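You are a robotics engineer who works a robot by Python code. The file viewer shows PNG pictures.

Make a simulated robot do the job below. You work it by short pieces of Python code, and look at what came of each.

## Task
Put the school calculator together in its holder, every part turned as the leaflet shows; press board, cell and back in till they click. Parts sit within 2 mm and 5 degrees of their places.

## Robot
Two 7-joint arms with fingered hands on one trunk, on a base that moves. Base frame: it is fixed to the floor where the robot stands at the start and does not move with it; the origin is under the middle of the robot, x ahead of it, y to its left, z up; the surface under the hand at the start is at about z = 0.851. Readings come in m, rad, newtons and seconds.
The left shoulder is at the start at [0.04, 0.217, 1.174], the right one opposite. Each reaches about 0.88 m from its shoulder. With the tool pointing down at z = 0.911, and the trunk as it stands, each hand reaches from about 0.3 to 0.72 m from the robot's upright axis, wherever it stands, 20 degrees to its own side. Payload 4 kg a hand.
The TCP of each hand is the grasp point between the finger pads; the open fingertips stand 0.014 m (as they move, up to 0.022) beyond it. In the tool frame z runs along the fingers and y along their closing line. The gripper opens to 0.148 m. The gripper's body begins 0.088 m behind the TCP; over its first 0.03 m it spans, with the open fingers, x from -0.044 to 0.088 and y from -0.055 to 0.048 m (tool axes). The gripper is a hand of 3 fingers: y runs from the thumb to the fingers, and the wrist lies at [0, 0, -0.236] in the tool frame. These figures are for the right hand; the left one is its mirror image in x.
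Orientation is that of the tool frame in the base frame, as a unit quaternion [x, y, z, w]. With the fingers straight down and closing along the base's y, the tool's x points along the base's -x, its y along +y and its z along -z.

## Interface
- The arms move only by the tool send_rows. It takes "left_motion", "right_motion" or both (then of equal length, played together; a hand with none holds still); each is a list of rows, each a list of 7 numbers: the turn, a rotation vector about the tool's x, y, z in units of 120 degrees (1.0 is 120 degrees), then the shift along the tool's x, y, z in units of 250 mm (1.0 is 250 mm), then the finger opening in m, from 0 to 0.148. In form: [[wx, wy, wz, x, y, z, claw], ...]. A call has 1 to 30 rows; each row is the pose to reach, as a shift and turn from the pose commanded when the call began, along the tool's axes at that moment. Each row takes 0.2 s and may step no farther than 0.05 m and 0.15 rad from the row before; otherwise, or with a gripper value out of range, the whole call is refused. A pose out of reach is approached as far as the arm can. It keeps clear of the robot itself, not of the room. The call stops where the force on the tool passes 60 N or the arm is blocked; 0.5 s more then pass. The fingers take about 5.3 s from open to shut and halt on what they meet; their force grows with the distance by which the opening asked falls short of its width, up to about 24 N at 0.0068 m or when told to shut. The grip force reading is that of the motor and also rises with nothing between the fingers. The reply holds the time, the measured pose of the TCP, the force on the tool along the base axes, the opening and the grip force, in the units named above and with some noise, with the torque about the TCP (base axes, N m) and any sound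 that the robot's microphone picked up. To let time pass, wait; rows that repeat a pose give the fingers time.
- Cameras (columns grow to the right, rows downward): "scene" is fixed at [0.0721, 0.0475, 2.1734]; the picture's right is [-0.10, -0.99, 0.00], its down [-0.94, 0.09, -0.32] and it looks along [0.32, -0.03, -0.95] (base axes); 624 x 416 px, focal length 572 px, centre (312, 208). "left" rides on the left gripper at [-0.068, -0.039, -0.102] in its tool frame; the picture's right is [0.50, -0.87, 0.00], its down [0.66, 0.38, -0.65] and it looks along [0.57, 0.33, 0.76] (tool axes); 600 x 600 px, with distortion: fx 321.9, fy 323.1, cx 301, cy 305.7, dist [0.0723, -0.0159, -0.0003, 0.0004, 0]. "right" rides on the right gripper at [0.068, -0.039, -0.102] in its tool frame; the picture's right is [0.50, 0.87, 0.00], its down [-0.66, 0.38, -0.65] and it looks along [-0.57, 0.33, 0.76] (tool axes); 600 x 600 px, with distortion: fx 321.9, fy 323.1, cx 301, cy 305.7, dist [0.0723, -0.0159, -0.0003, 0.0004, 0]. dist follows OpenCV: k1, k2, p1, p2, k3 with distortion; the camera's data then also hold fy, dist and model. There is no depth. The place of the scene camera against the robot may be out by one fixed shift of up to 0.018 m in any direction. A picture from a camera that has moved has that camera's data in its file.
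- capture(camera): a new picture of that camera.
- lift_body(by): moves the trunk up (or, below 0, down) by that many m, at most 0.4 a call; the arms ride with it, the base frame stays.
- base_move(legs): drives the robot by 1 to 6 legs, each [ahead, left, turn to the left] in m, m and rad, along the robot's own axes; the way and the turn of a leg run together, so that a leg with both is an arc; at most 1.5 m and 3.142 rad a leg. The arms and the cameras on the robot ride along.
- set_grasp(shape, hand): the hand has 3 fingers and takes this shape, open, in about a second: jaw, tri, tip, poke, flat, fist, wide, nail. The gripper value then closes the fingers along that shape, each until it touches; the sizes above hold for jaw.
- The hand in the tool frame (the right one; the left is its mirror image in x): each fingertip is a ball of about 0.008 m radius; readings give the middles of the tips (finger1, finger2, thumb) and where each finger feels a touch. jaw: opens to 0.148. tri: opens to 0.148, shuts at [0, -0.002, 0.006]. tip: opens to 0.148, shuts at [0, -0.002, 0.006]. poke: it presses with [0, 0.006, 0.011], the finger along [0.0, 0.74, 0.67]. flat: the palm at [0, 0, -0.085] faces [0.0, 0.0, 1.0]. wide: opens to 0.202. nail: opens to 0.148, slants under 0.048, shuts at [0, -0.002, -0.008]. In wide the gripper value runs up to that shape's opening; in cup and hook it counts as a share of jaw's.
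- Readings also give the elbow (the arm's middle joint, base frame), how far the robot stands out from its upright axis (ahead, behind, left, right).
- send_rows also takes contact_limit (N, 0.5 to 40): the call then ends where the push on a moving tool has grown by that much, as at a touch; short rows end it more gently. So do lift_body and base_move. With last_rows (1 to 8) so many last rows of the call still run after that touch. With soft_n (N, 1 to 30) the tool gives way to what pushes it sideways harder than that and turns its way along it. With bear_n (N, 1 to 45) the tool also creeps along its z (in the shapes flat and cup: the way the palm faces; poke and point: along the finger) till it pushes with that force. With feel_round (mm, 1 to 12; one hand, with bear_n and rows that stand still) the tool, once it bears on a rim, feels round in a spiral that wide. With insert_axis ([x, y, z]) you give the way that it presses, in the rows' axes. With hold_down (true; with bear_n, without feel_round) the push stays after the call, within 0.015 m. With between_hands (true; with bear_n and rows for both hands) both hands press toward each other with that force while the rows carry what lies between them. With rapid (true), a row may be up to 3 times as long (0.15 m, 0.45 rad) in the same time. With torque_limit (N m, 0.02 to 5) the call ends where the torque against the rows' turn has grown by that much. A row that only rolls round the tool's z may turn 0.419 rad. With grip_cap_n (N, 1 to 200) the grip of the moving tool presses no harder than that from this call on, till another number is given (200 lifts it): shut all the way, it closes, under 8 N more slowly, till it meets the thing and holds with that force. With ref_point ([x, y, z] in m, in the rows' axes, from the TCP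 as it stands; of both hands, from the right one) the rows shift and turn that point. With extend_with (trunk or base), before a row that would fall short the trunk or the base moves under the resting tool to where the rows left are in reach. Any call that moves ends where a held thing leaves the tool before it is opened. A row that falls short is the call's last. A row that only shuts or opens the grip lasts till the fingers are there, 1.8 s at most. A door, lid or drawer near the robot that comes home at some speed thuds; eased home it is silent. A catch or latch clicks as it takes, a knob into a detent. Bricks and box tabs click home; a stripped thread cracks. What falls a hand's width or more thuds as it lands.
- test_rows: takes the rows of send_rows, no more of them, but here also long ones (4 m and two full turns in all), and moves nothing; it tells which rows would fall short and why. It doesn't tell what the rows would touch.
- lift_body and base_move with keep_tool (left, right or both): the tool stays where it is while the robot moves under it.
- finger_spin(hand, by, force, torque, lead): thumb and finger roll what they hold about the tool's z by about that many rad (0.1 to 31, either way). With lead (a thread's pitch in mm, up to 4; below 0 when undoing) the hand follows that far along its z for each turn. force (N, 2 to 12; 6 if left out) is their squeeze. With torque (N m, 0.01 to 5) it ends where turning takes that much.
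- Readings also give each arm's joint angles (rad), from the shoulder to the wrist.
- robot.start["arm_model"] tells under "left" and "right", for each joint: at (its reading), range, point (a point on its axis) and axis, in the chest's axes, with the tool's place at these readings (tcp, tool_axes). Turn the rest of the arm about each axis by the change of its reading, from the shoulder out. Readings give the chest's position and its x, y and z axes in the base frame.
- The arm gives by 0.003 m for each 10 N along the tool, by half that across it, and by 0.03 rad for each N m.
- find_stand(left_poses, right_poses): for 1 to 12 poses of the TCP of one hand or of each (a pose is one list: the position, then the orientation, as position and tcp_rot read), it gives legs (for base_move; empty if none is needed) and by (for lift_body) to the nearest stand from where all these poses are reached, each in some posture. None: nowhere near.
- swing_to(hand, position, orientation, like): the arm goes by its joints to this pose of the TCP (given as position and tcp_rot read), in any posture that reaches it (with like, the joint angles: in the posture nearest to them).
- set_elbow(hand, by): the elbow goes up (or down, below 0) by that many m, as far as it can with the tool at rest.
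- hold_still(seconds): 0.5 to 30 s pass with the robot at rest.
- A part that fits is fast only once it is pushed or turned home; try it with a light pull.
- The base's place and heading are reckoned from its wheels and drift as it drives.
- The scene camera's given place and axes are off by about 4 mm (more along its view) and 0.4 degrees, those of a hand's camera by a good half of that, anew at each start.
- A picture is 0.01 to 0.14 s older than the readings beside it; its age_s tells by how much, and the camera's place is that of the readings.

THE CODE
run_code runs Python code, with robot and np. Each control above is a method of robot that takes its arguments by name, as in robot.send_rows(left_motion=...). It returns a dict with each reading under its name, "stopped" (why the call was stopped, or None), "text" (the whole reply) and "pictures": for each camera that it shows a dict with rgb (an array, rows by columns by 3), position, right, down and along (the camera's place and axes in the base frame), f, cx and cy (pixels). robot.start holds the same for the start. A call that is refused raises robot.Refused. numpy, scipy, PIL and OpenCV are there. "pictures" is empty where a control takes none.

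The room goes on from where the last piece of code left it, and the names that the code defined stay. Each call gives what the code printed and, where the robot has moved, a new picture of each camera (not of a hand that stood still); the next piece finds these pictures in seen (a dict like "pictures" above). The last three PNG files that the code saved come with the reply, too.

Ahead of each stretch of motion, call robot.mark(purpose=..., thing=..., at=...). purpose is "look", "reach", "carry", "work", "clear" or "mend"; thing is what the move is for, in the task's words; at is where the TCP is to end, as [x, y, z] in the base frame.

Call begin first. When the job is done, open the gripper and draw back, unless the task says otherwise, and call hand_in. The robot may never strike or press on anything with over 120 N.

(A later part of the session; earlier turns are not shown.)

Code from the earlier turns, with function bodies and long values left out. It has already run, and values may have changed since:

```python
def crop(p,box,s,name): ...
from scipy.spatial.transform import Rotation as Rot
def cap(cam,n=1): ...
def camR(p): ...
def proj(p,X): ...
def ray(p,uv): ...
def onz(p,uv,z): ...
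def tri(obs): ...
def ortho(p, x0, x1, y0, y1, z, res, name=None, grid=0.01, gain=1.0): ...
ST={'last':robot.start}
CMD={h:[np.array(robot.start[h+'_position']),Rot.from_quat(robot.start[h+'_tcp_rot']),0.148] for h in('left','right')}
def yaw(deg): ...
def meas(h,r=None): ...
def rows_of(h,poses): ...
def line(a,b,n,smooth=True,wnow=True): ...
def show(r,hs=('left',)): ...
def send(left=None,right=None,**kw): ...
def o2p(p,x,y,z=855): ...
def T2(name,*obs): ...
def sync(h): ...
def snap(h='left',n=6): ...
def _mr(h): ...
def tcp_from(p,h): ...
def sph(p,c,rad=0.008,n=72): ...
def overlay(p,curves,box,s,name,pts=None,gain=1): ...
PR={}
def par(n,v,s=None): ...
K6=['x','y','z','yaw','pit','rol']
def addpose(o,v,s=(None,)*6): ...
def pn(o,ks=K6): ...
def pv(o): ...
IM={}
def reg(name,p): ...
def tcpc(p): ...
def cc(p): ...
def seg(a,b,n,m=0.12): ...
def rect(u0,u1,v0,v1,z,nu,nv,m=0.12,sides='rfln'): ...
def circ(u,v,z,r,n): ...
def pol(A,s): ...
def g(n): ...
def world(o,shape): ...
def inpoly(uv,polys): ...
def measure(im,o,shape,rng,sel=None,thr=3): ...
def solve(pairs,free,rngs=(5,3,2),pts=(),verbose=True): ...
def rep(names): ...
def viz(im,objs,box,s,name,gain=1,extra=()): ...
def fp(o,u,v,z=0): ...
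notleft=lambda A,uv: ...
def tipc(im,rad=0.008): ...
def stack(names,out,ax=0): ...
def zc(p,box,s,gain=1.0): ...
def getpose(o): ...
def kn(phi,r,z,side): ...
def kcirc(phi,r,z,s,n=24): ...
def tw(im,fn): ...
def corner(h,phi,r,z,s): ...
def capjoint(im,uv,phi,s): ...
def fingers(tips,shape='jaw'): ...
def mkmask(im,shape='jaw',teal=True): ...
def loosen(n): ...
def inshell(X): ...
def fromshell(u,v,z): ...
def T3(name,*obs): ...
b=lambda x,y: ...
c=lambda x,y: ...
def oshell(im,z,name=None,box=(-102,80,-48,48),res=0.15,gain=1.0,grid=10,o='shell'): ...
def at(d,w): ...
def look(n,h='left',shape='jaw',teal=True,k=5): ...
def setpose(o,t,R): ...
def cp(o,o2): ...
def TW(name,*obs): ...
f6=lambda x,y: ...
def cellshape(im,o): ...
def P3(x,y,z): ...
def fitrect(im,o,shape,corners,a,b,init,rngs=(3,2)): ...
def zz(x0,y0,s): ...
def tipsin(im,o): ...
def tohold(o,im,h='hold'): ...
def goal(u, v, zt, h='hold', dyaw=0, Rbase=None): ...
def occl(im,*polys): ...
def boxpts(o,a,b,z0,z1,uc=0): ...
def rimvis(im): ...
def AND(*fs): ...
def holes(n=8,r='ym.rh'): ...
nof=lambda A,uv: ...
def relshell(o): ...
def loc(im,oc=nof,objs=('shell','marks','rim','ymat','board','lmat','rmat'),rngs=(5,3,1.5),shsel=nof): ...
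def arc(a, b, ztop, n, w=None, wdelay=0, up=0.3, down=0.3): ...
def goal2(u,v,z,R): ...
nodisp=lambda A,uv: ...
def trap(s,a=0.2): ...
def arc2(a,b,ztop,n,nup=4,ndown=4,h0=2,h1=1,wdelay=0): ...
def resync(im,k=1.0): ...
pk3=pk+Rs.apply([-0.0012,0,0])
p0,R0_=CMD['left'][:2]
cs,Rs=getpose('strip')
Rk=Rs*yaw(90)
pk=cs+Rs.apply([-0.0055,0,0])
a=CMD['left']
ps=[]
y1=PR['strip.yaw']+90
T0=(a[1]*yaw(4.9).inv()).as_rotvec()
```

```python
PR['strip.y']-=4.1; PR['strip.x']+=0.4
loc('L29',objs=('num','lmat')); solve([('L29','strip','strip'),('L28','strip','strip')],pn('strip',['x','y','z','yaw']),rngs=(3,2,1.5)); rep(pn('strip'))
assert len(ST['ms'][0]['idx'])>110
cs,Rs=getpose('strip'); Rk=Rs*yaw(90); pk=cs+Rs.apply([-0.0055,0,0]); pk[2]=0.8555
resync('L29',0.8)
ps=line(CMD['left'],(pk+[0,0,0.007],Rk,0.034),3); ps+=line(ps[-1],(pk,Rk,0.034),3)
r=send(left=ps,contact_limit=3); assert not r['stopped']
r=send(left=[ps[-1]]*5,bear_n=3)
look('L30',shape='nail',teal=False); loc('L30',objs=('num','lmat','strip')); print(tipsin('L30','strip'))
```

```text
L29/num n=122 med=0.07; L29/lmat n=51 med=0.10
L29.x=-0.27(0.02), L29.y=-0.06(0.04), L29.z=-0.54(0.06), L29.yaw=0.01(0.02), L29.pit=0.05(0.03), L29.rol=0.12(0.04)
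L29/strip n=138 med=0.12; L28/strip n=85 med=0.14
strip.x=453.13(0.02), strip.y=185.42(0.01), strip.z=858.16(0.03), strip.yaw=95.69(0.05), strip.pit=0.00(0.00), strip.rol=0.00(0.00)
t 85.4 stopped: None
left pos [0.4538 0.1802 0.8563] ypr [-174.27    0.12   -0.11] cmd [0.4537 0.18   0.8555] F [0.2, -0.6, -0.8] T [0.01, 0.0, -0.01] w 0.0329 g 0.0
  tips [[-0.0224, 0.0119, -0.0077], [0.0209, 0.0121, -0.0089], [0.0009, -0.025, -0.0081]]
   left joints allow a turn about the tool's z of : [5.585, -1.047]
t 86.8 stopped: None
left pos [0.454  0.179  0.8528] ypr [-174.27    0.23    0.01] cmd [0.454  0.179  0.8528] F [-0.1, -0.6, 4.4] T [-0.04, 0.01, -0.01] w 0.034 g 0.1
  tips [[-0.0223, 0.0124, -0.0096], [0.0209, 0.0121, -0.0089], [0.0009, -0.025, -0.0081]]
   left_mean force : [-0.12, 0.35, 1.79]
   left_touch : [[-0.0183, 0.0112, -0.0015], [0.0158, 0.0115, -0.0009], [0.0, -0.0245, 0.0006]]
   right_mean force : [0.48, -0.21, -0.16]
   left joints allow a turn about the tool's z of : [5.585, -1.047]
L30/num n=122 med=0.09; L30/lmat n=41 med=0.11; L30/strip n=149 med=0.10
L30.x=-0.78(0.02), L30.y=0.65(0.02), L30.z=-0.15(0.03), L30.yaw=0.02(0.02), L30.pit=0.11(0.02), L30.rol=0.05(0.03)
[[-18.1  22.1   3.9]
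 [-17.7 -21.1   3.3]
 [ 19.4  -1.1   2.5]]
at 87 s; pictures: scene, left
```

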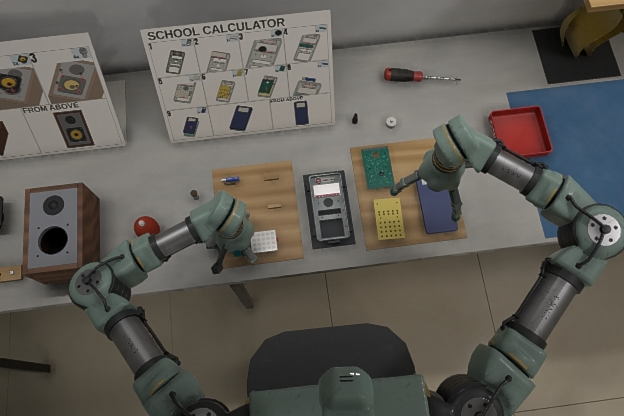

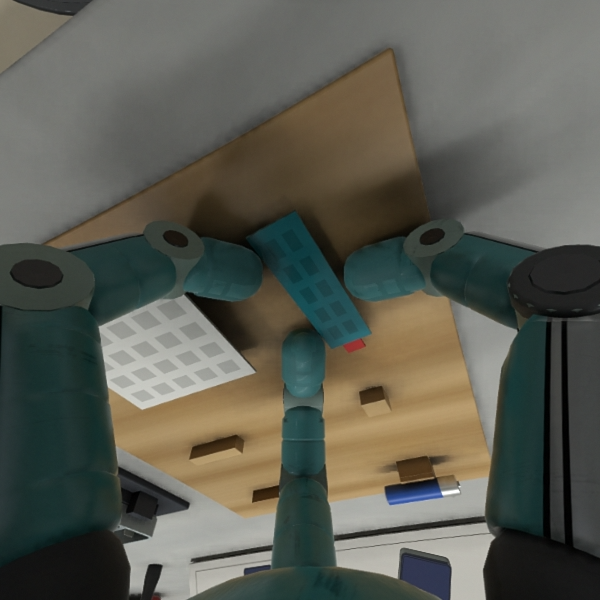

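```python
resync('L30'); p0,R0_=CMD['left'][:2]
r=send(left=[(p0,R0_,0.0)]*6,bear_n=3,grip_cap_n=5)
look('L31',shape='nail',teal=False); loc('L31',objs=('num','lmat'))
def search(im,o,shape,base,steps):
    best=None; v0={k:PR[base+'.'+k] for k in K6}
    import itertools
    for c in itertools.product(*steps.values()):
        for k,d in zip(steps,c): PR[base+'.'+k]=v0[k]+d
        n=len(measure(im,o,shape,1)['idx'])
        if best is None or n>best[0]: best=(n,c)
    for k,d in zip(steps,best[1]): PR[base+'.'+k]=v0[k]+d
    print('search',best)
cp('strip','s31'); search('L31','s31','strip','s31',dict(y=np.arange(-6,6.1,0.5),x=[-1,0,1],yaw=[-3,-1.5,0,1.5,3]))
solve([('L31','s31','strip')],pn('s31'),rngs=(2,1.5)); rep(pn('s31')); print(tipsin('L31','s31'))
viz('L31',[('s31','strip')],(220,180,400,370),6,'a.png',gain=1.6)
```

```text
t 90.0 stopped: None
left pos [0.454  0.18   0.8552] ypr [-174.27    0.12   -0.11] cmd [0.454  0.18   0.8552] F [-0.2, 0.8, 3.4] T [0.05, 0.0, 0.0] w 0.0108 g 5.0
  tips [[-0.0071, 0.0044, -0.0078], [0.0069, 0.0039, -0.0077], [0.0004, -0.021, -0.0077]]
   left_mean force : [-0.15, 0.8, 4.82]
   left_touch : [[-0.0037, 0.0031, -0.0009], [0.0041, 0.0023, -0.0022], [0.0007, -0.0176, -0.0021]]
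   right_mean force : [0.22, 0.04, -0.23]
   left joints allow a turn about the tool's z of : [5.585, -1.047]
L31/num n=57 med=0.08; L31/lmat n=48 med=0.10
L31.x=0.02(0.02), L31.y=0.25(0.05), L31.z=0.00(0.06), L31.yaw=0.02(0.02), L31.pit=0.13(0.03), L31.rol=0.04(0.05)
search (64, (np.float64(4.0), -1, 0))
L31/strip n=70 med=0.12
s31.x=451.57(0.18), s31.y=189.62(0.07), s31.z=859.54(0.30), s31.yaw=95.50(0.10), s31.pit=-0.83(0.54), s31.rol=0.55(0.28)
[[-13.8   5.6   4. ]
 [-13.3  -8.4   4. ]
 [ 11.6  -1.8   3.7]]
at 90 s; pictures: scene, left, a.png
```

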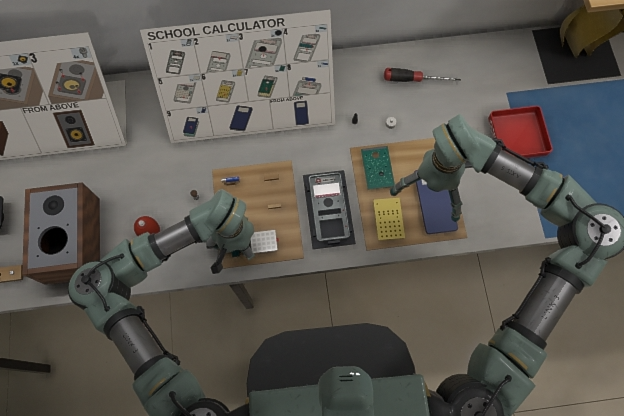

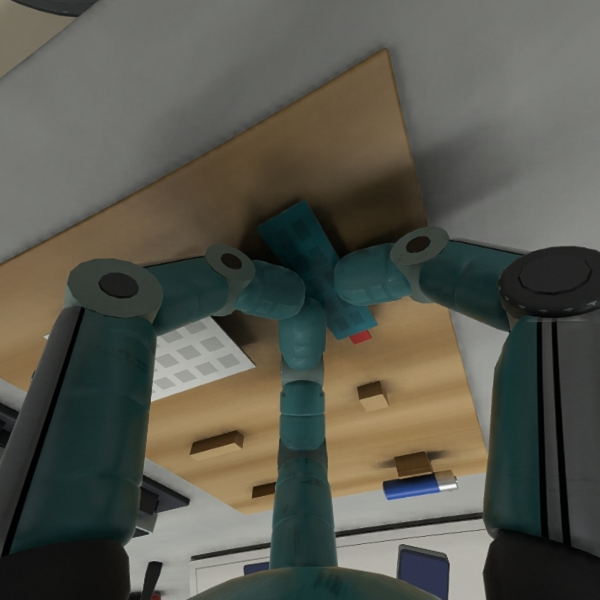

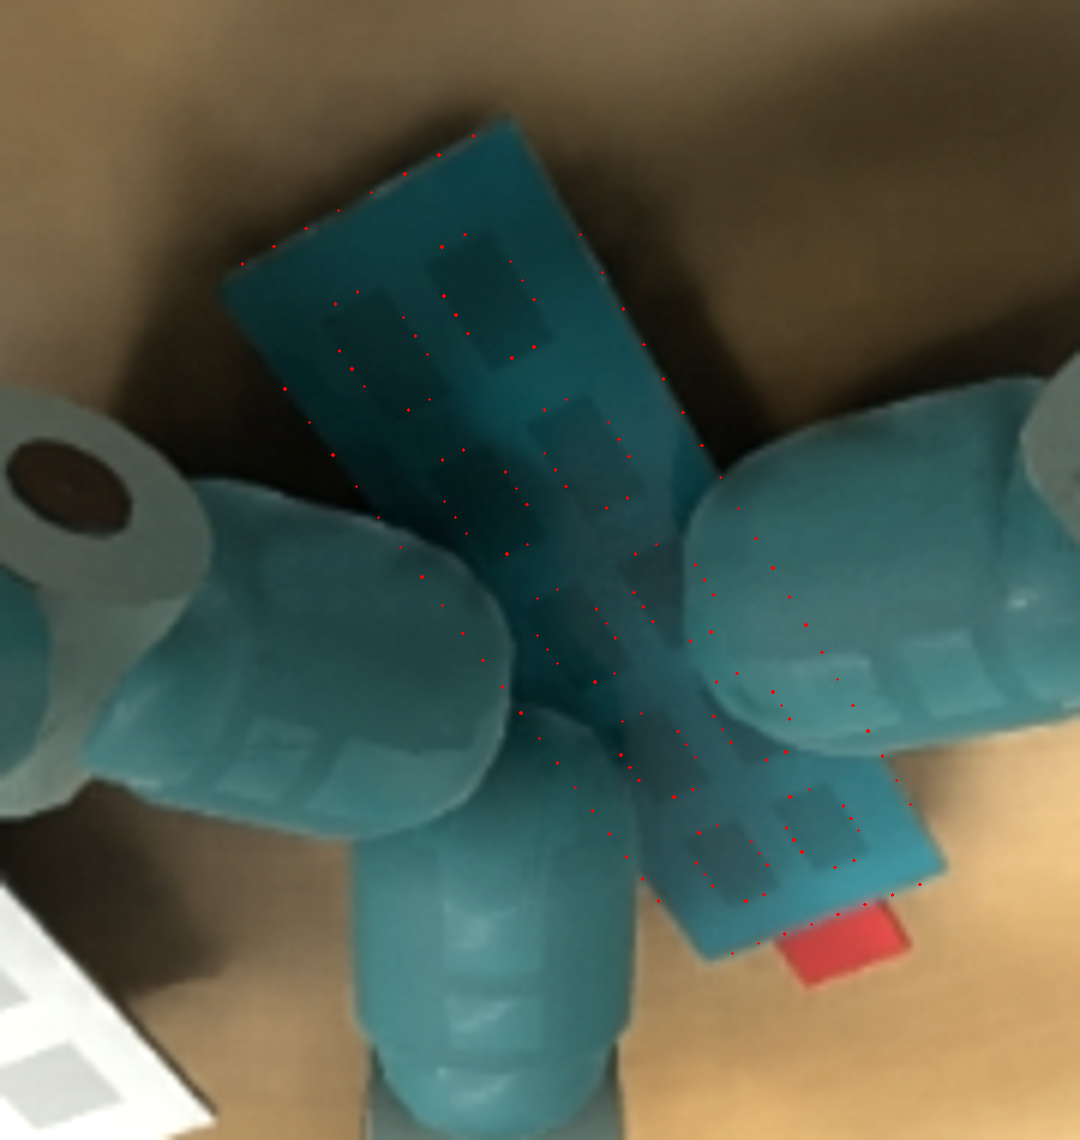

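```python
PR['s31.z']=858.2; PR['s31.pit']=PR['s31.rol']=0; solve([('L31','s31','strip')],pn('s31',['x','y','yaw']),rngs=(3,2,1.5)); print(tipsin('L31','s31'))
tohold('s31','L31'); print(pv('hold'))
robot.mark(purpose='carry',thing='function key strip',at=[0.5,-0.046,0.866])
resync('L31'); p0,R0_=CMD['left'][:2]
r=send(left=[(p0+[0,0,d/1000],R0_,0.0) for d in(2,5,9,14)])
look('L32',shape='nail',teal=False,k=10); loc('L32',objs=('num','lmat'))
solve([('L32','hold@L32','strip')],pn('hold'),rngs=(3,2,1.5)); rep(pn('hold')); print(tipsin('L32','hold@L32'))
viz('L32',[('hold@L32','strip')],(220,170,400,370),6,'a.png',gain=1.6)
```

```text
L31/strip n=70 med=0.14
[[-13.5   6.6   5.2]
 [-13.   -7.4   5.1]
 [ 11.9  -0.9   5.2]]
[  -0.49   -9.09   -2.54  -89.89   -0.23 -179.98]
t 91.1 stopped: stopped in row 4 (left hand): the held thing left the tool; the commanded pose is now the measured one
left pos [0.4548 0.1799 0.8683] ypr [-174.27    0.23   -0.1 ] cmd [0.4548 0.1799 0.8683] F [0.8, 0.1, 0.8] T [-0.01, -0.01, -0.01] w 0.003 g 0.0
  tips [[-0.0069, 0.0014, -0.0073], [0.0076, 0.0023, -0.0071], [0.0001, -0.0138, -0.0076]]
   left joints allow a turn about the tool's z of : [5.585, -1.047]
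   stopped in row 4 (left hand) : the held thing left the tool; the commanded pose is now the measured one
L32/num n=24 med=0.12; L32/lmat n=27 med=0.10
L32.x=-0.59(0.03), L32.y=-0.19(0.05), L32.z=-0.33(0.08), L32.yaw=0.00(0.04), L32.pit=0.18(0.05), L32.rol=0.02(0.09)
L32/strip n=3 med=0.03
hold.x=-14.58(43.72), hold.y=-9.21(27.11), hold.z=16.80(43.39), hold.yaw=-85.19(33.34), hold.pit=38.42(27.06), hold.rol=-165.77(34.85)
[[  7.2  -2.1  26.4]
 [  7.3 -16.3  29.6]
 [ 19.7 -10.   18.5]]
at 91 s; pictures: scene, left, a.png
```

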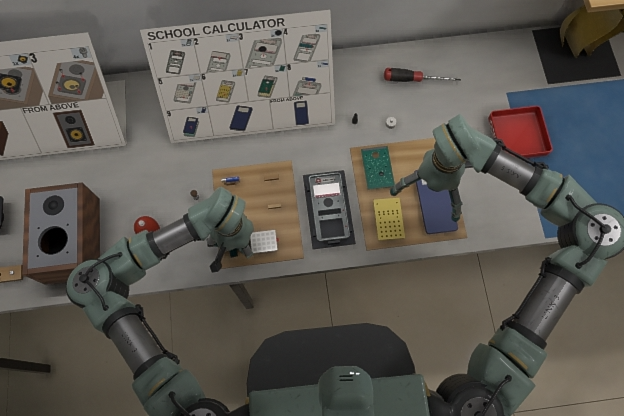

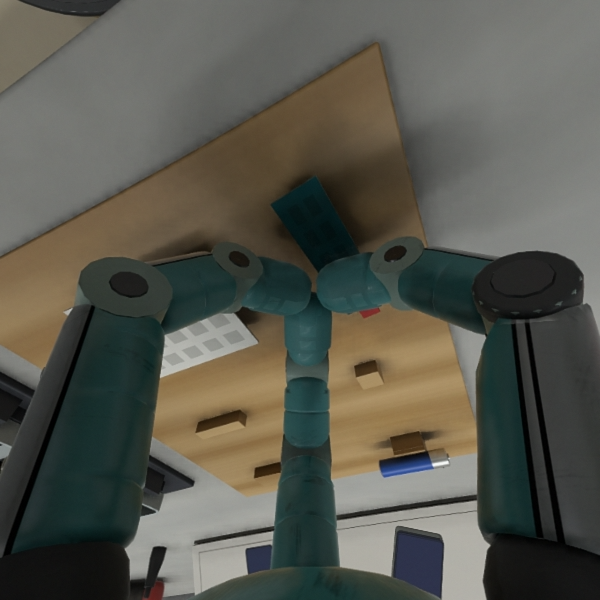

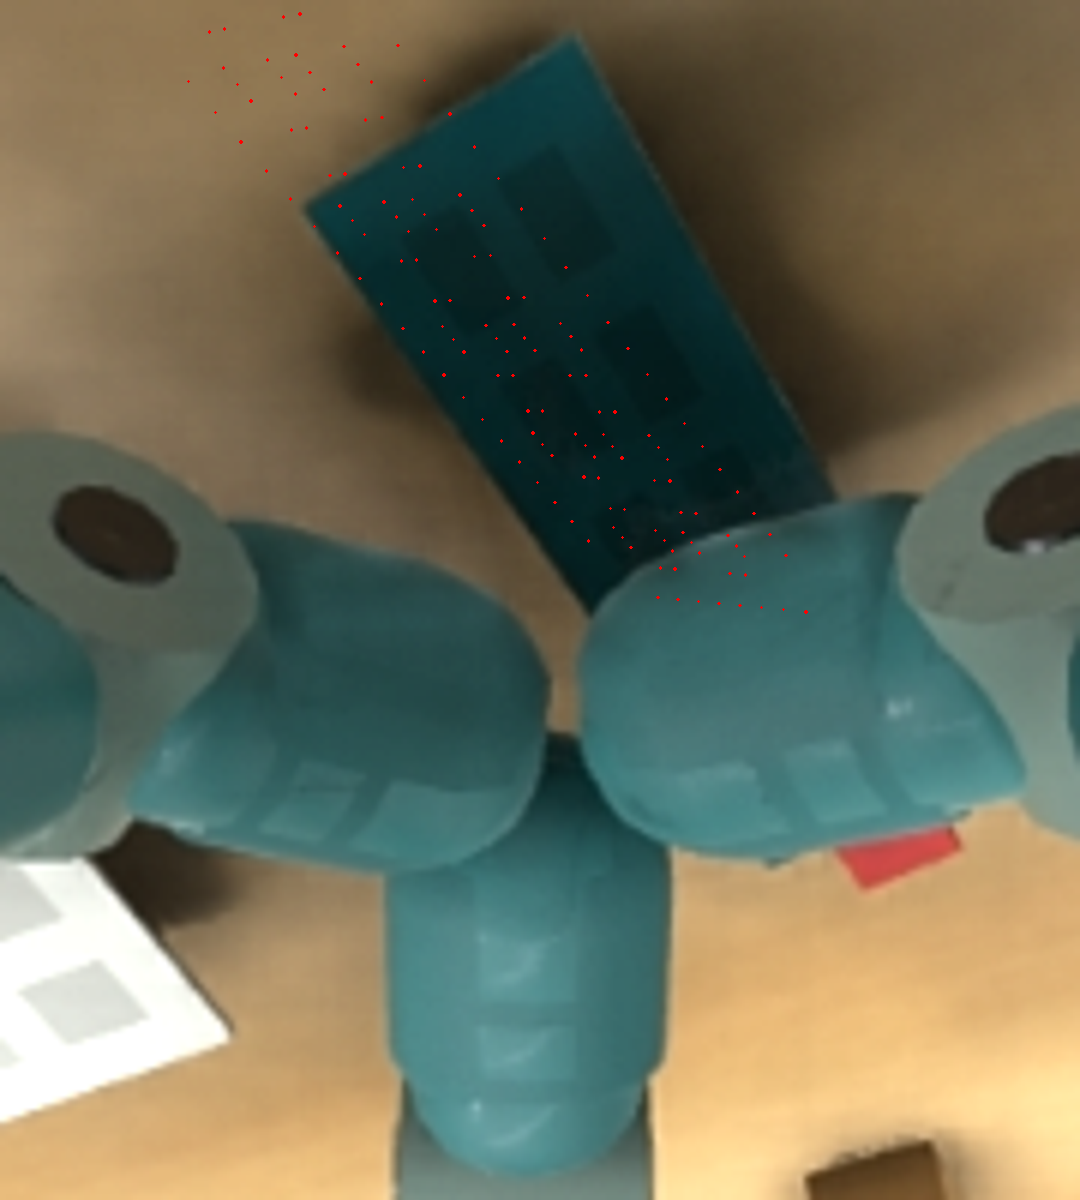

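```python
cp('s31','strip'); search('L32','strip','strip','strip',dict(y=np.arange(-6,6.1,0.5),x=[-1,0,1],yaw=[-3,-1.5,0,1.5,3]))
solve([('L32','strip','strip')],pn('strip',['x','y','yaw']),rngs=(2,1.5)); rep(pn('strip')); print(pv('s31'))
viz('L32',[('strip','strip')],(220,150,400,340),5,'a.png',gain=1.8)
```

```text
search (33, (np.float64(5.0), 0, 1.5))
L32/strip n=32 med=0.22
strip.x=452.10(0.05), strip.y=194.35(0.05), strip.z=858.20(0.00), strip.yaw=97.42(0.22), strip.pit=0.00(0.00), strip.rol=0.00(0.00)
[452.58 189.35 858.2   95.65   0.     0.  ]
at 91 s; pictures: a.png
```

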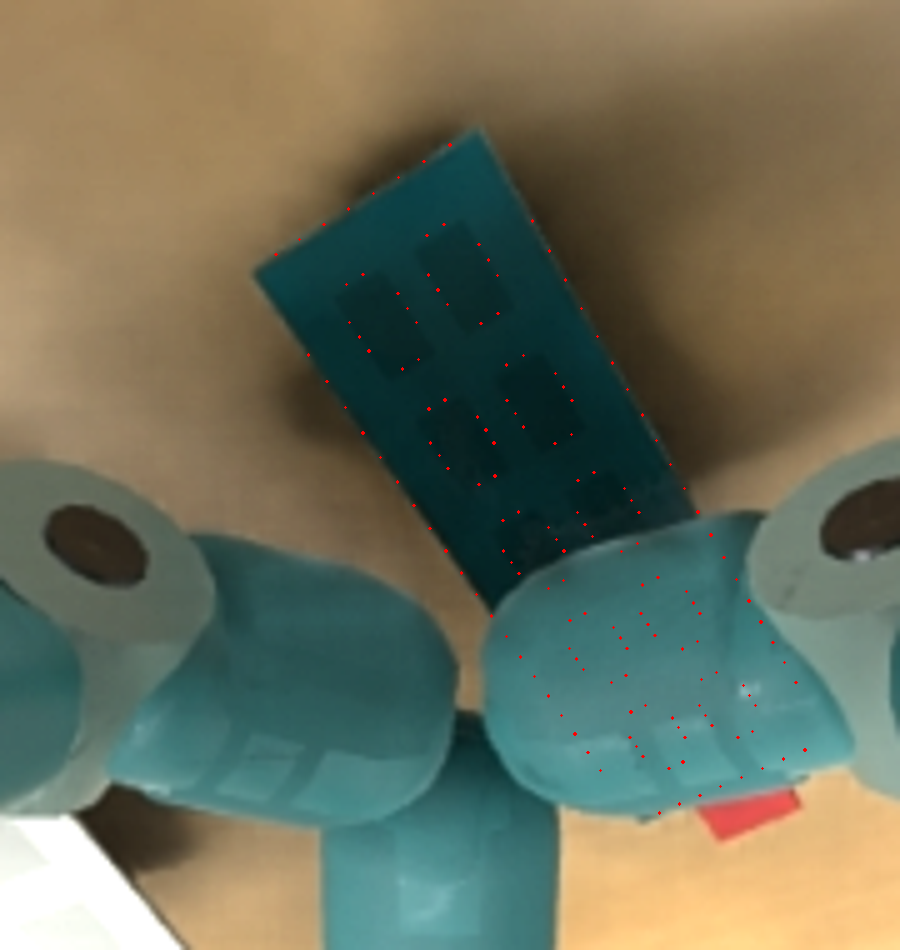

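```python
cs,Rs=getpose('strip'); Rk=Rs*yaw(90); pk=cs+Rs.apply([-0.0055,0,0]); pk[2]=0.8533
robot.mark(purpose='mend',thing='function key strip',at=[float(v) for v in pk])
resync('L32')
ps=line(CMD['left'],(pk+[0,0,0.011],Rk,0.033),7); ps+=line(ps[-1],(pk,Rk,0.033),5)
r=send(left=ps,contact_limit=3)
look('L33',shape='nail',teal=False,k=10); loc('L33',objs=('num','lmat')); solve([('L33','strip','strip')],pn('strip',['x','y','yaw']),rngs=(2,1.5)); rep(pn('strip')); print(tipsin('L33','strip'))
```

```text
t 93.8 stopped: None
left pos [0.4535 0.1886 0.8531] ypr [-172.89    0.01   -0.23] cmd [0.4528 0.1889 0.8533] F [-0.6, 0.5, 0.4] T [-0.01, -0.01, 0.02] w 0.0314 g 0.0
  tips [[-0.0206, 0.0123, -0.0078], [0.0211, 0.0125, -0.0075], [0.0002, -0.0251, -0.0078]]
   left joints allow a turn about the tool's z of : [5.585, -1.047]
L33/num n=96 med=0.09; L33/lmat n=44 med=0.15
L33.x=-0.72(0.03), L33.y=0.08(0.05), L33.z=0.51(0.07), L33.yaw=0.01(0.03), L33.pit=0.11(0.03), L33.rol=-0.02(0.05)
L33/strip n=149 med=0.07
strip.x=452.38(0.02), strip.y=194.37(0.01), strip.z=858.20(0.00), strip.yaw=97.51(0.06), strip.pit=0.00(0.00), strip.rol=0.00(0.00)
[[-18.   21.5   3.4]
 [-18.4 -20.2   3. ]
 [ 19.3   0.4   3.4]]
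at 94 s; pictures: scene, left
```

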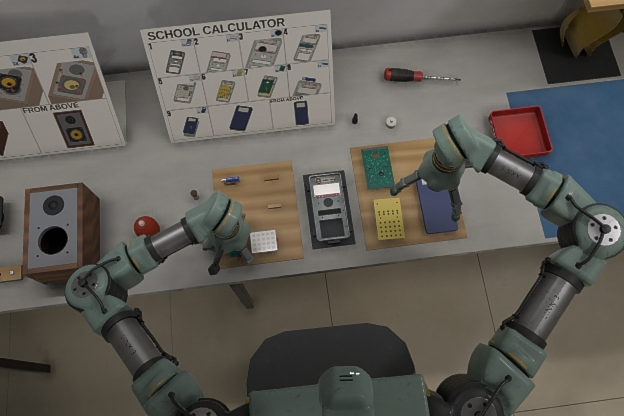

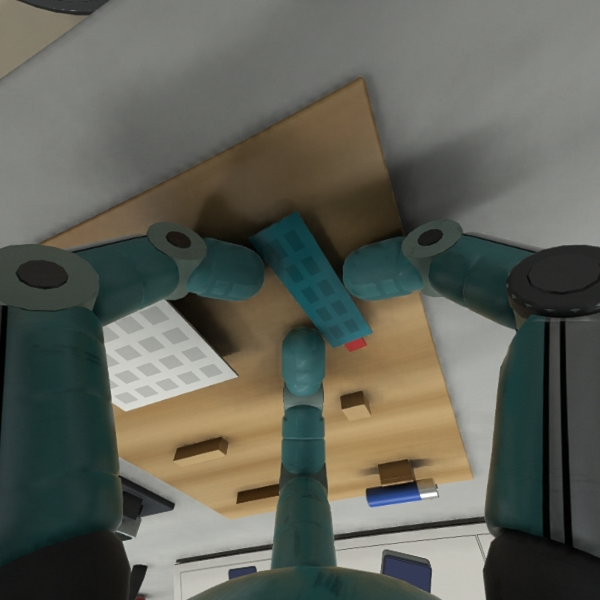

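```python
p0,R0_=CMD['left'][:2]
r=send(left=[(p0,R0_,0.0)]*2,grip_cap_n=2)
look('L34',shape='nail',teal=False,k=10); loc('L34',objs=('num','lmat'))
cp('strip','s31'); search('L34','s31','strip','s31',dict(y=np.arange(-6,6.1,0.5),x=[-1,0,1],yaw=[-3,-1.5,0,1.5,3]))
solve([('L34','s31','strip')],pn('s31',['x','y','yaw']),rngs=(2,1.5)); rep(pn('s31')); print(tipsin('L34','s31'))
viz('L34',[('s31','strip')],(220,180,400,370),5,'a.png',gain=1.6)
```

```text
t 95.6 stopped: None
left pos [0.4528 0.19   0.855 ] ypr [-172.89    0.14   -0.34] cmd [0.4528 0.1889 0.8533] F [1.1, -0.4, 4.9] T [0.06, -0.03, -0.05] w 0.0118 g 2.0
  tips [[-0.0078, 0.0052, -0.0075], [0.0074, 0.0055, -0.0082], [0.0001, -0.0209, -0.0082]]
   left_mean force : [-0.01, -0.12, 2.78]
   left_touch : [[-0.0032, 0.0014, -0.0024], [0.005, 0.002, -0.0031], [-0.0006, -0.0183, -0.0025]]
   right_mean force : [0.02, -0.04, 0.0]
   left joints allow a turn about the tool's z of : [5.585, -1.047]
L34/num n=46 med=0.09; L34/lmat n=46 med=0.12
L34.x=-0.30(0.03), L34.y=-0.63(0.04), L34.z=0.09(0.06), L34.yaw=-0.02(0.03), L34.pit=0.18(0.03), L34.rol=-0.08(0.05)
search (81, (np.float64(4.0), 0, -1.5))
L34/strip n=84 med=0.11
s31.x=452.01(0.03), s31.y=198.06(0.02), s31.z=858.20(0.00), s31.yaw=96.29(0.07), s31.pit=0.00(0.00), s31.rol=0.00(0.00)
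[[-14.    8.1   5. ]
 [-14.1  -7.1   5.7]
 [ 12.2   0.6   5.8]]
at 96 s; pictures: scene, left, a.png
```

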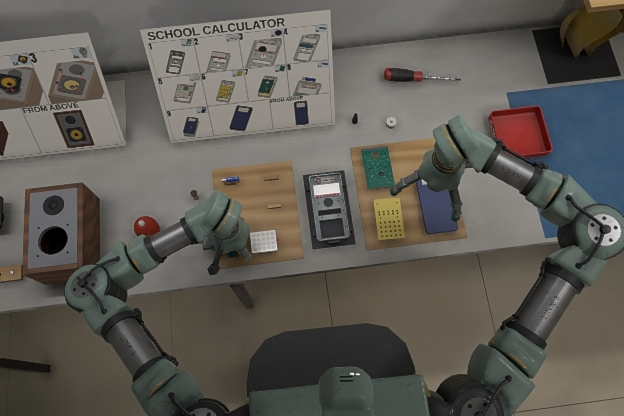

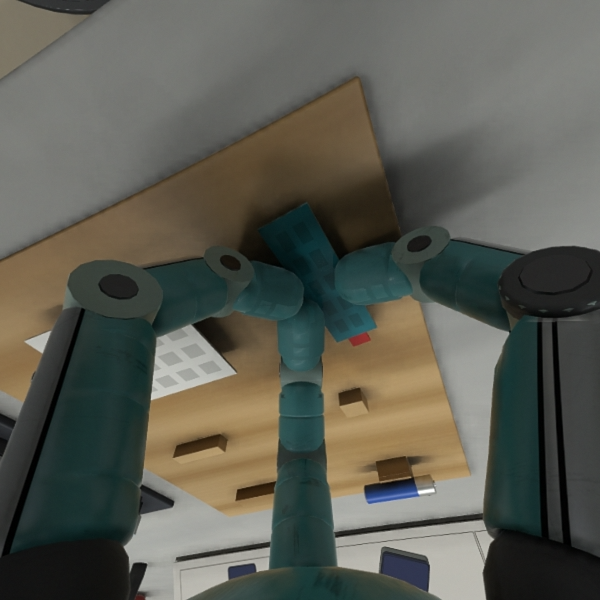

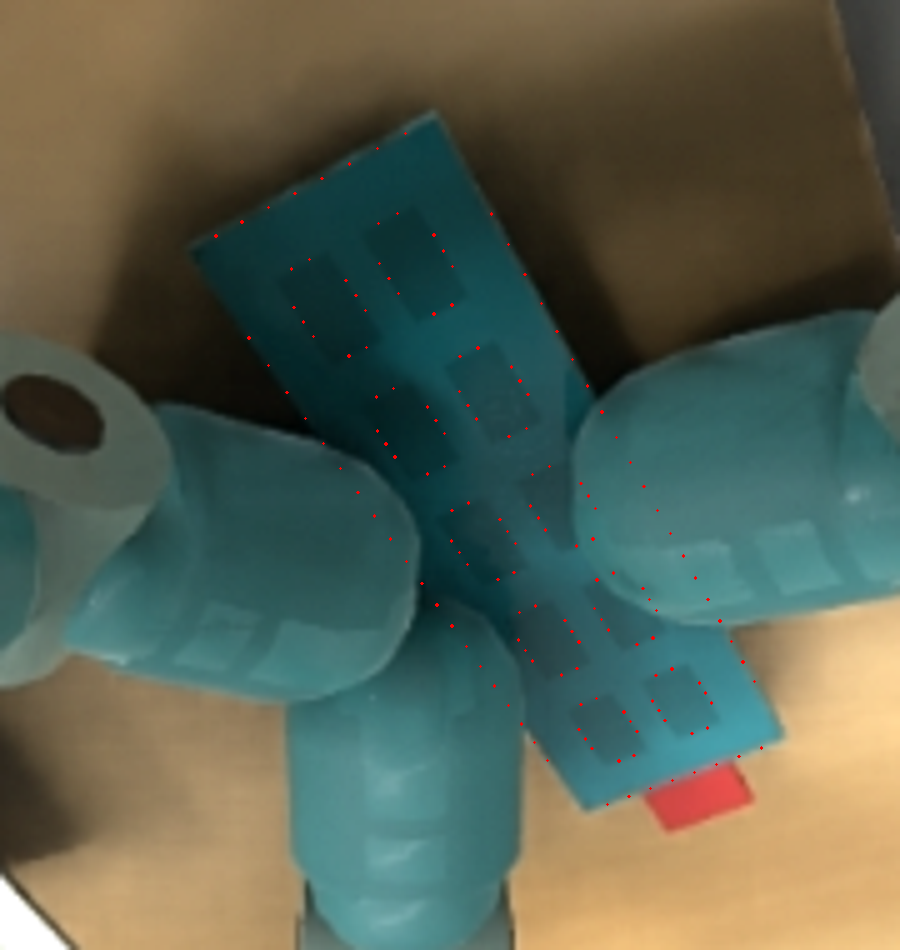

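```python
tohold('s31','L34'); print(pv('hold'))
robot.mark(purpose='carry',thing='function key strip',at=[0.5,-0.046,0.866])
r=send(left=[(p0+[0,0,d/1000],R0_,0.0) for d in(2,4,7,11)])
look('L35',shape='nail',teal=False,k=10); loc('L35',objs=('num','lmat'))
if not r['stopped']:
    solve([('L35','hold@L35','strip')],pn('hold'),rngs=(3,2,1.5)); rep(pn('hold')); print(tipsin('L35','hold@L35'))
viz('L35',[('hold@L35','strip')],(220,170,400,370),5,'a.png',gain=1.6)
```

```text
[  0.55  -8.69  -2.48 -89.15  -0.21 179.88]
t 96.8 stopped: None
left pos [0.4518 0.1892 0.863 ] ypr [-172.89    0.01   -0.23] cmd [0.4528 0.1889 0.8643] F [0.7, -0.3, 0.4] T [-0.02, -0.03, 0.02] w 0.0103 g 2.1
  tips [[-0.0061, 0.005, -0.0078], [0.0074, 0.0055, -0.0082], [0.0002, -0.02, -0.008]]
   left_touch : [[-0.0051, 0.0019, -0.0027], [0.0059, 0.0008, -0.0037], [-0.0003, -0.0173, 0.0]]
   left joints allow a turn about the tool's z of : [5.585, -1.047]
L35/num n=29 med=0.17; L35/lmat n=53 med=0.14
L35.x=0.06(0.03), L35.y=0.56(0.04), L35.z=0.68(0.08), L35.yaw=0.01(0.02), L35.pit=0.07(0.03), L35.rol=0.13(0.05)
L35/strip n=71 med=0.11
hold.x=0.20(0.19), hold.y=-9.04(0.09), hold.z=-2.78(0.30), hold.yaw=-90.15(0.09), hold.pit=-2.31(0.56), hold.rol=180.15(0.27)
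[[-14.2   6.3   4.4]
 [-14.8  -7.1   4.9]
 [ 10.7  -0.    5.7]]
at 97 s; pictures: scene, left, a.png
```

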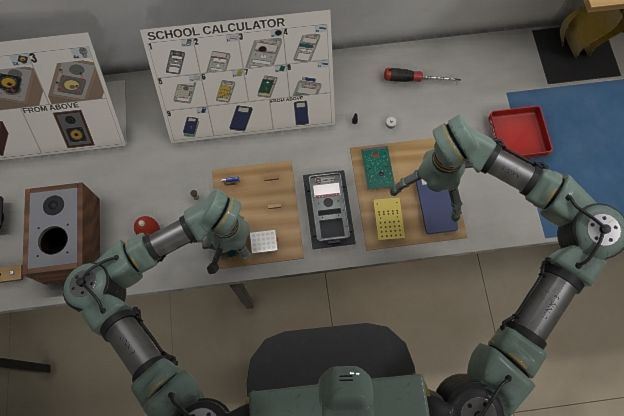

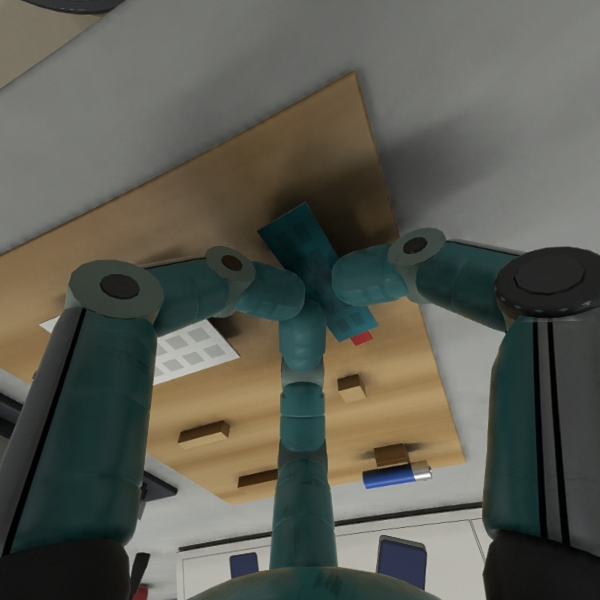

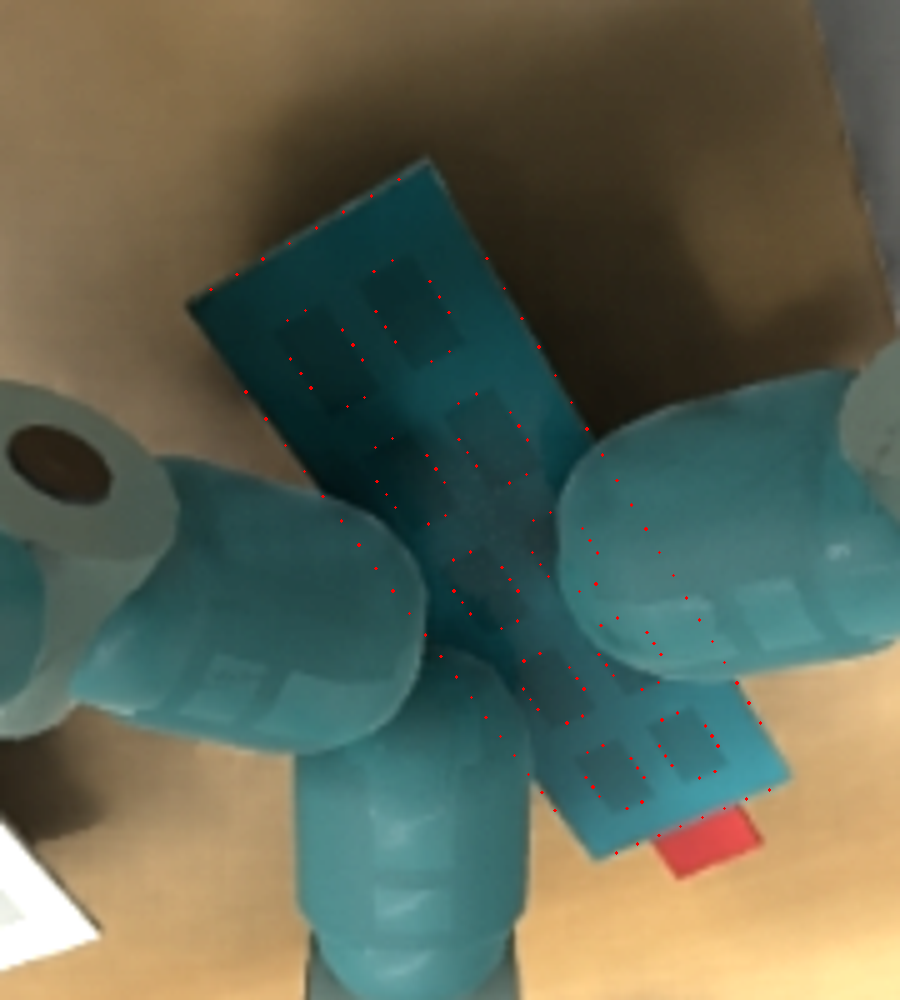

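```python
resync('L35',0.7); pg,Rg=goal(-24,0.3,13.5)
ps=arc2(CMD['left'],(pg,Rg,0.0),0.884,17,nup=4,ndown=3,h0=1,h1=1)
r=send(left=ps)
look('L36',shape='nail',teal=False,k=10)
nodisp=lambda A,uv: (A[:,0]<-12)|(A[:,0]>50)
oc=occl('L36',boxpts('hold@L36',9.1,36,-5,0)); loc('L36',oc,shsel=nodisp)
if not r['stopped']:
    solve([('L36','hold@L36','strip')],pn('hold'),rngs=(2,1.5)); rep(pn('hold')); print(tipsin('L36','hold@L36')); print(relshell('hold@L36')); print(tipsin('L36','shell'))
viz('L36',[('hold@L36','strip'),('shell','shell'),('shell','rim'),('shell','marks')],(150,120,450,420),5,'a.png',gain=1.5)
```

```text
t 101.3 stopped: None
left pos [ 0.5005 -0.0438  0.8774] ypr [91.46  0.   -0.16] cmd [ 0.5    -0.0455  0.8754] F [-0.6, 0.6, 0.8] T [0.02, 0.02, 0.01] w 0.01 g 2.0
  tips [[-0.0059, 0.0054, -0.0075], [0.0074, 0.0055, -0.0082], [0.0002, -0.02, -0.008]]
   left_touch : [[-0.0043, 0.0012, -0.0032], [0.0065, 0.0014, -0.002], [0.0, -0.0166, -0.0005]]
   left joints allow a turn about the tool's z of : [3.84, -2.443]
L36/shell n=16 med=0.44; L36/marks n=13 med=0.15; L36/rim n=54 med=0.33; L36/ymat n=164 med=0.13; L36/board n=0 med=-1.00; L36/lmat n=13 med=0.98; L36/rmat n=15 med=0.44
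L36.x=-0.31(0.05), L36.y=-0.56(0.02), L36.z=-0.34(0.05), L36.yaw=0.16(0.02), L36.pit=-0.14(0.04), L36.rol=-0.05(0.02)
L36/strip n=68 med=0.12
hold.x=0.28(0.19), hold.y=-8.98(0.09), hold.z=-2.41(0.31), hold.yaw=-89.90(0.09), hold.pit=-3.45(0.64), hold.rol=180.05(0.28)
[[-14.7   6.2   4.2]
 [-14.8  -7.1   4.9]
 [ 10.7   0.1   6.2]]
[-24.16   1.22  13.63   0.06   3.12  -0.06]
[[-38.6   7.4  18.6]
 [-38.7  -5.9  19.3]
 [-13.2   1.3  19.3]]
at 101 s; pictures: scene, left, a.png
```

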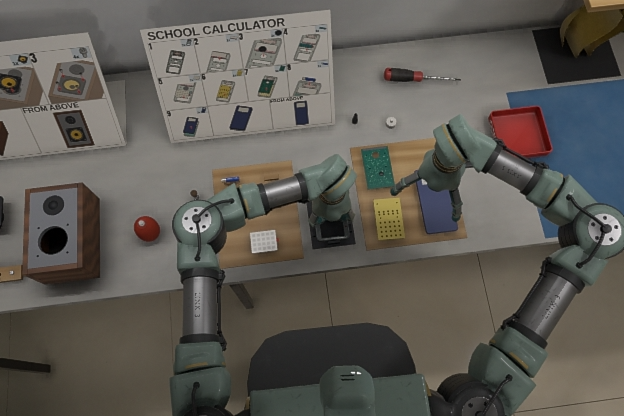

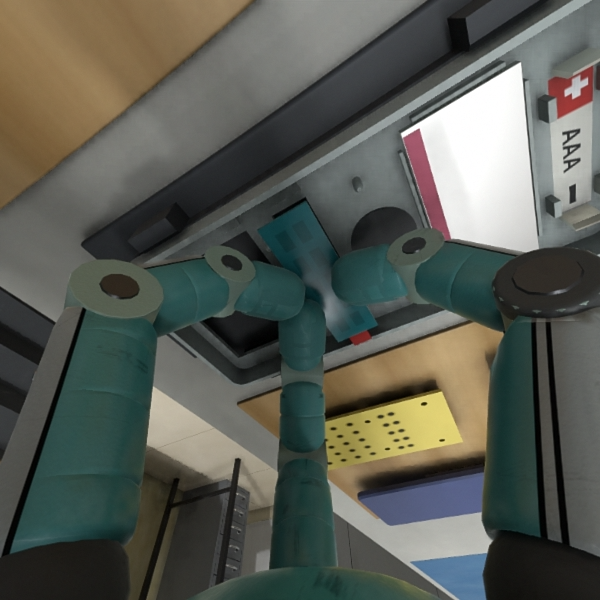

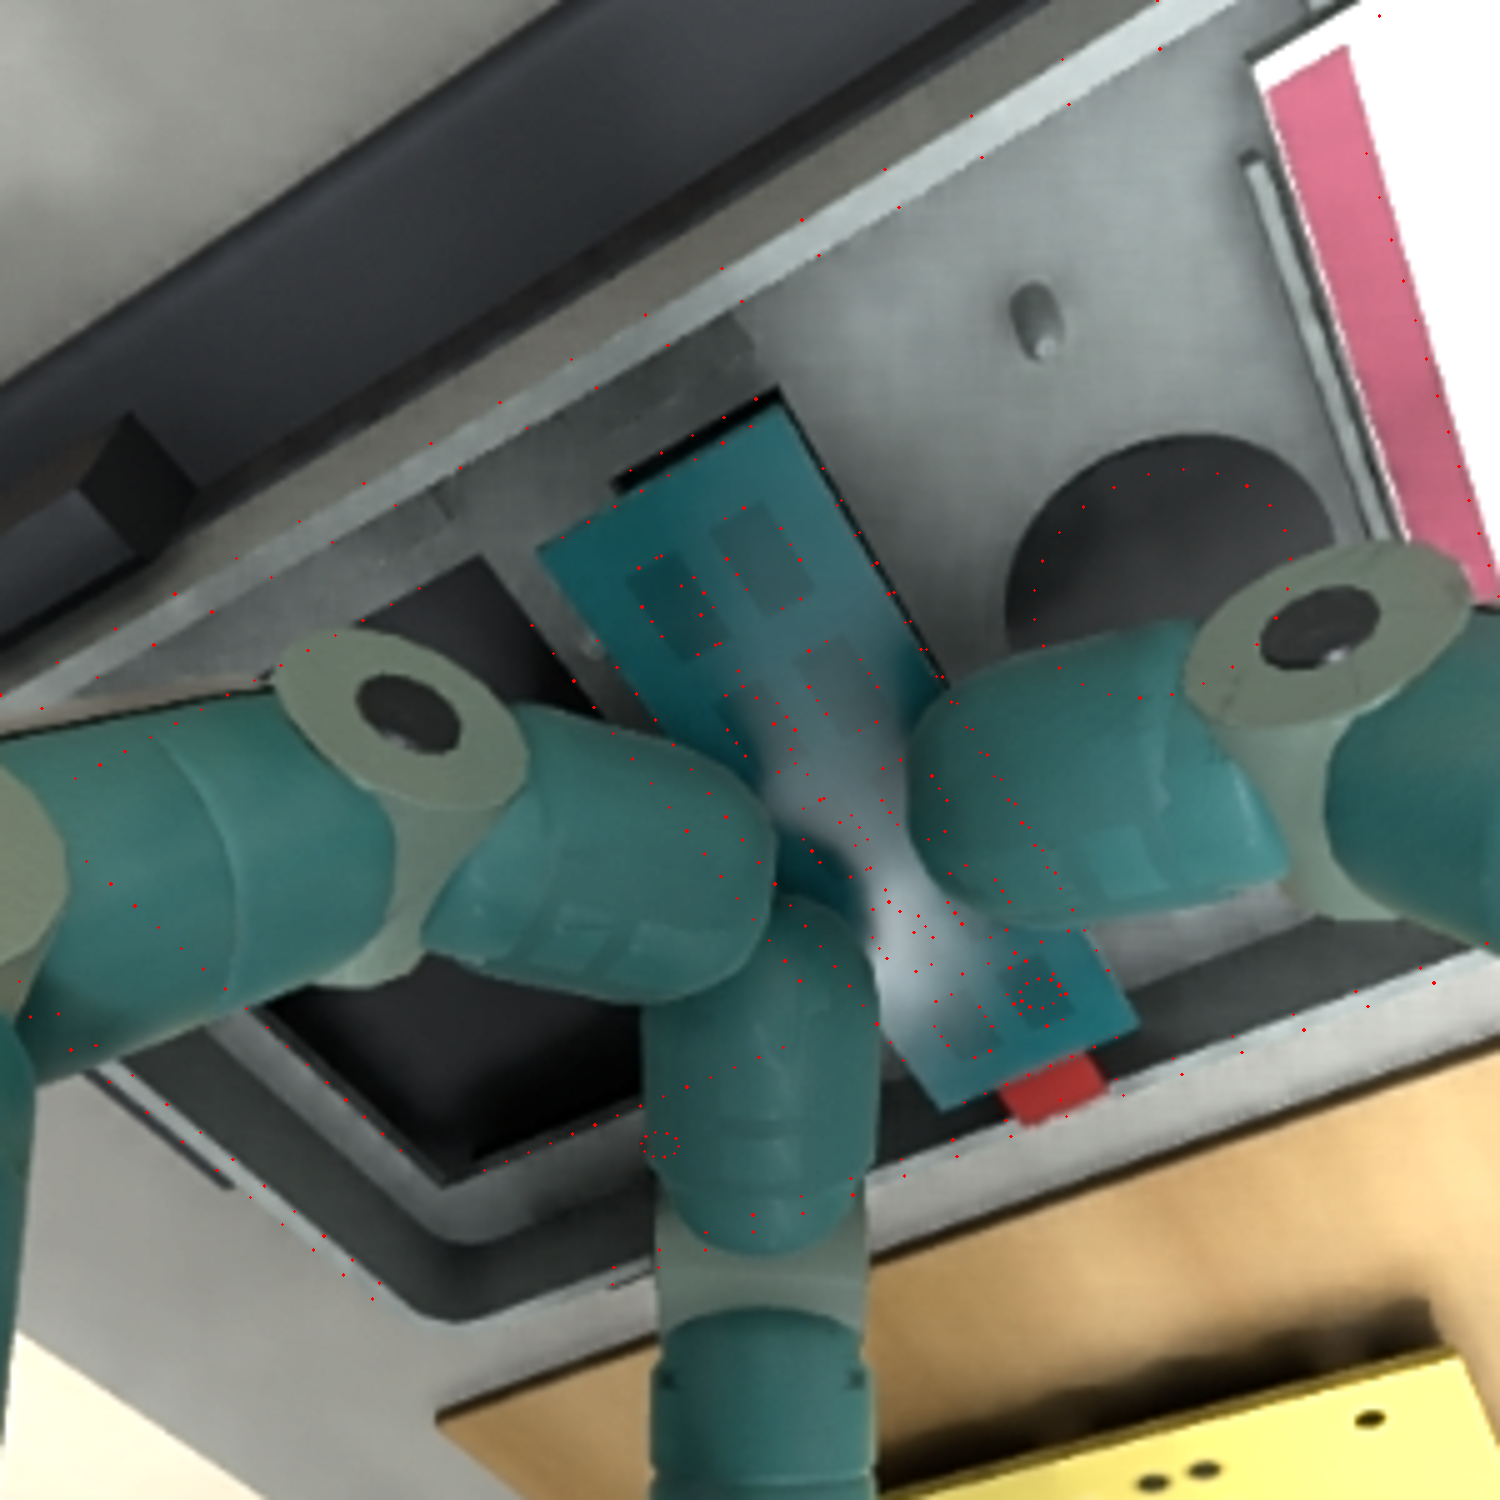

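```python
solve([(i,'din','disp') for i in('L15','L19','L20','L22','L36')],pn('din',K6[:4]),rngs=(3,2,1.5)); print(relshell('din'))
def edges_ok(A,uv): return ~(((A[:,1]<-38)|(A[:,0]<-94))&(A[:,2]>5))   # outer rim edges that fade into the table
LM=('shell','marks','rim',('din','disp'),'ymat','rmat')
loc('L36',AND(oc,edges_ok),objs=LM,shsel=nodisp,rngs=(3,2,1.5)); print(relshell('hold@L36'))
resync('L36',0.7); pg,Rg=goal(-24,0.2,6.8)
r=send(left=line(CMD['left'],(pg,Rg,0.0),4),contact_limit=2.5)
def check(im,shape,a,b,objs=LM,th=5,hs='nail',fit=True,h='left',rngs=(2,1.5)):
    look(im,h,shape=hs,teal=False,k=8)
    if fit: solve([(im,'hold@'+im,shape)],pn('hold'),rngs=rngs); rep(pn('hold'))
    oc=occl(im,boxpts('hold@'+im,a,b,-th,0)); loc(im,AND(oc,edges_ok),objs=objs,shsel=nodisp)
    print('part',relshell('hold@'+im)); print(tipsin(im,'shell').tolist())
check('L37','strip',9.1,33)
viz('L37',[('hold@L37','strip'),('shell','shell'),('shell','rim'),('din','disp')],(150,120,450,420),4,'a.png',gain=1.5)
```

```text
L15/disp n=52 med=0.22; L19/disp n=64 med=0.31; L20/disp n=61 med=0.35; L22/disp n=64 med=0.30; L36/disp n=44 med=0.30
[31.76 -0.55  2.5  -0.1   0.16 -0.01]
L36/shell n=16 med=0.44; L36/marks n=13 med=0.30; L36/rim n=51 med=0.26; L36/disp n=44 med=0.19; L36/ymat n=164 med=0.13; L36/rmat n=15 med=0.46
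L36.x=-0.35(0.03), L36.y=-0.53(0.02), L36.z=-0.33(0.05), L36.yaw=0.17(0.01), L36.pit=-0.13(0.04), L36.rol=-0.04(0.02)
[-24.19   1.25  13.63   0.07   3.13  -0.05]
t 102.0 stopped: stopped in row 3 (left hand): the held thing left the tool; the commanded pose is now the measured one
left pos [ 0.5006 -0.0454  0.8721] ypr [91.46  0.    0.  ] cmd [ 0.5006 -0.0454  0.8721] F [-0.3, 0.4, 0.3] T [0.01, 0.01, 0.0] w 0.0038 g 0.1
  tips [[-0.0066, 0.0033, -0.0064], [0.0061, 0.0027, -0.0069], [-0.0009, -0.0152, -0.0078]]
   left joints allow a turn about the tool's z of : [3.84, -2.443]
   stopped in row 3 (left hand) : the held thing left the tool; the commanded pose is now the measured one
L37/strip n=21 med=0.36
hold.x=-2.63(0.68), hold.y=-26.81(0.16), hold.z=-66.18(0.46), hold.yaw=-95.85(1.12), hold.pit=54.85(0.35), hold.rol=171.70(1.14)
L37/shell n=25 med=0.37; L37/marks n=12 med=0.34; L37/rim n=51 med=0.27; L37/disp n=41 med=0.13; L37/ymat n=76 med=0.11; L37/rmat n=13 med=0.41
L37.x=-0.24(0.03), L37.y=-0.68(0.02), L37.z=0.44(0.04), L37.yaw=0.16(0.02), L37.pit=-0.20(0.04), L37.rol=-0.11(0.02)
part [ -6.39   3.36  74.42   6.15 -55.07  -8.54]
[[-36.3, 7.2, 14.5], [-35.6, -5.5, 15.0], [-17.8, 1.5, 16.0]]
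at 102 s; pictures: scene, left, a.png
```

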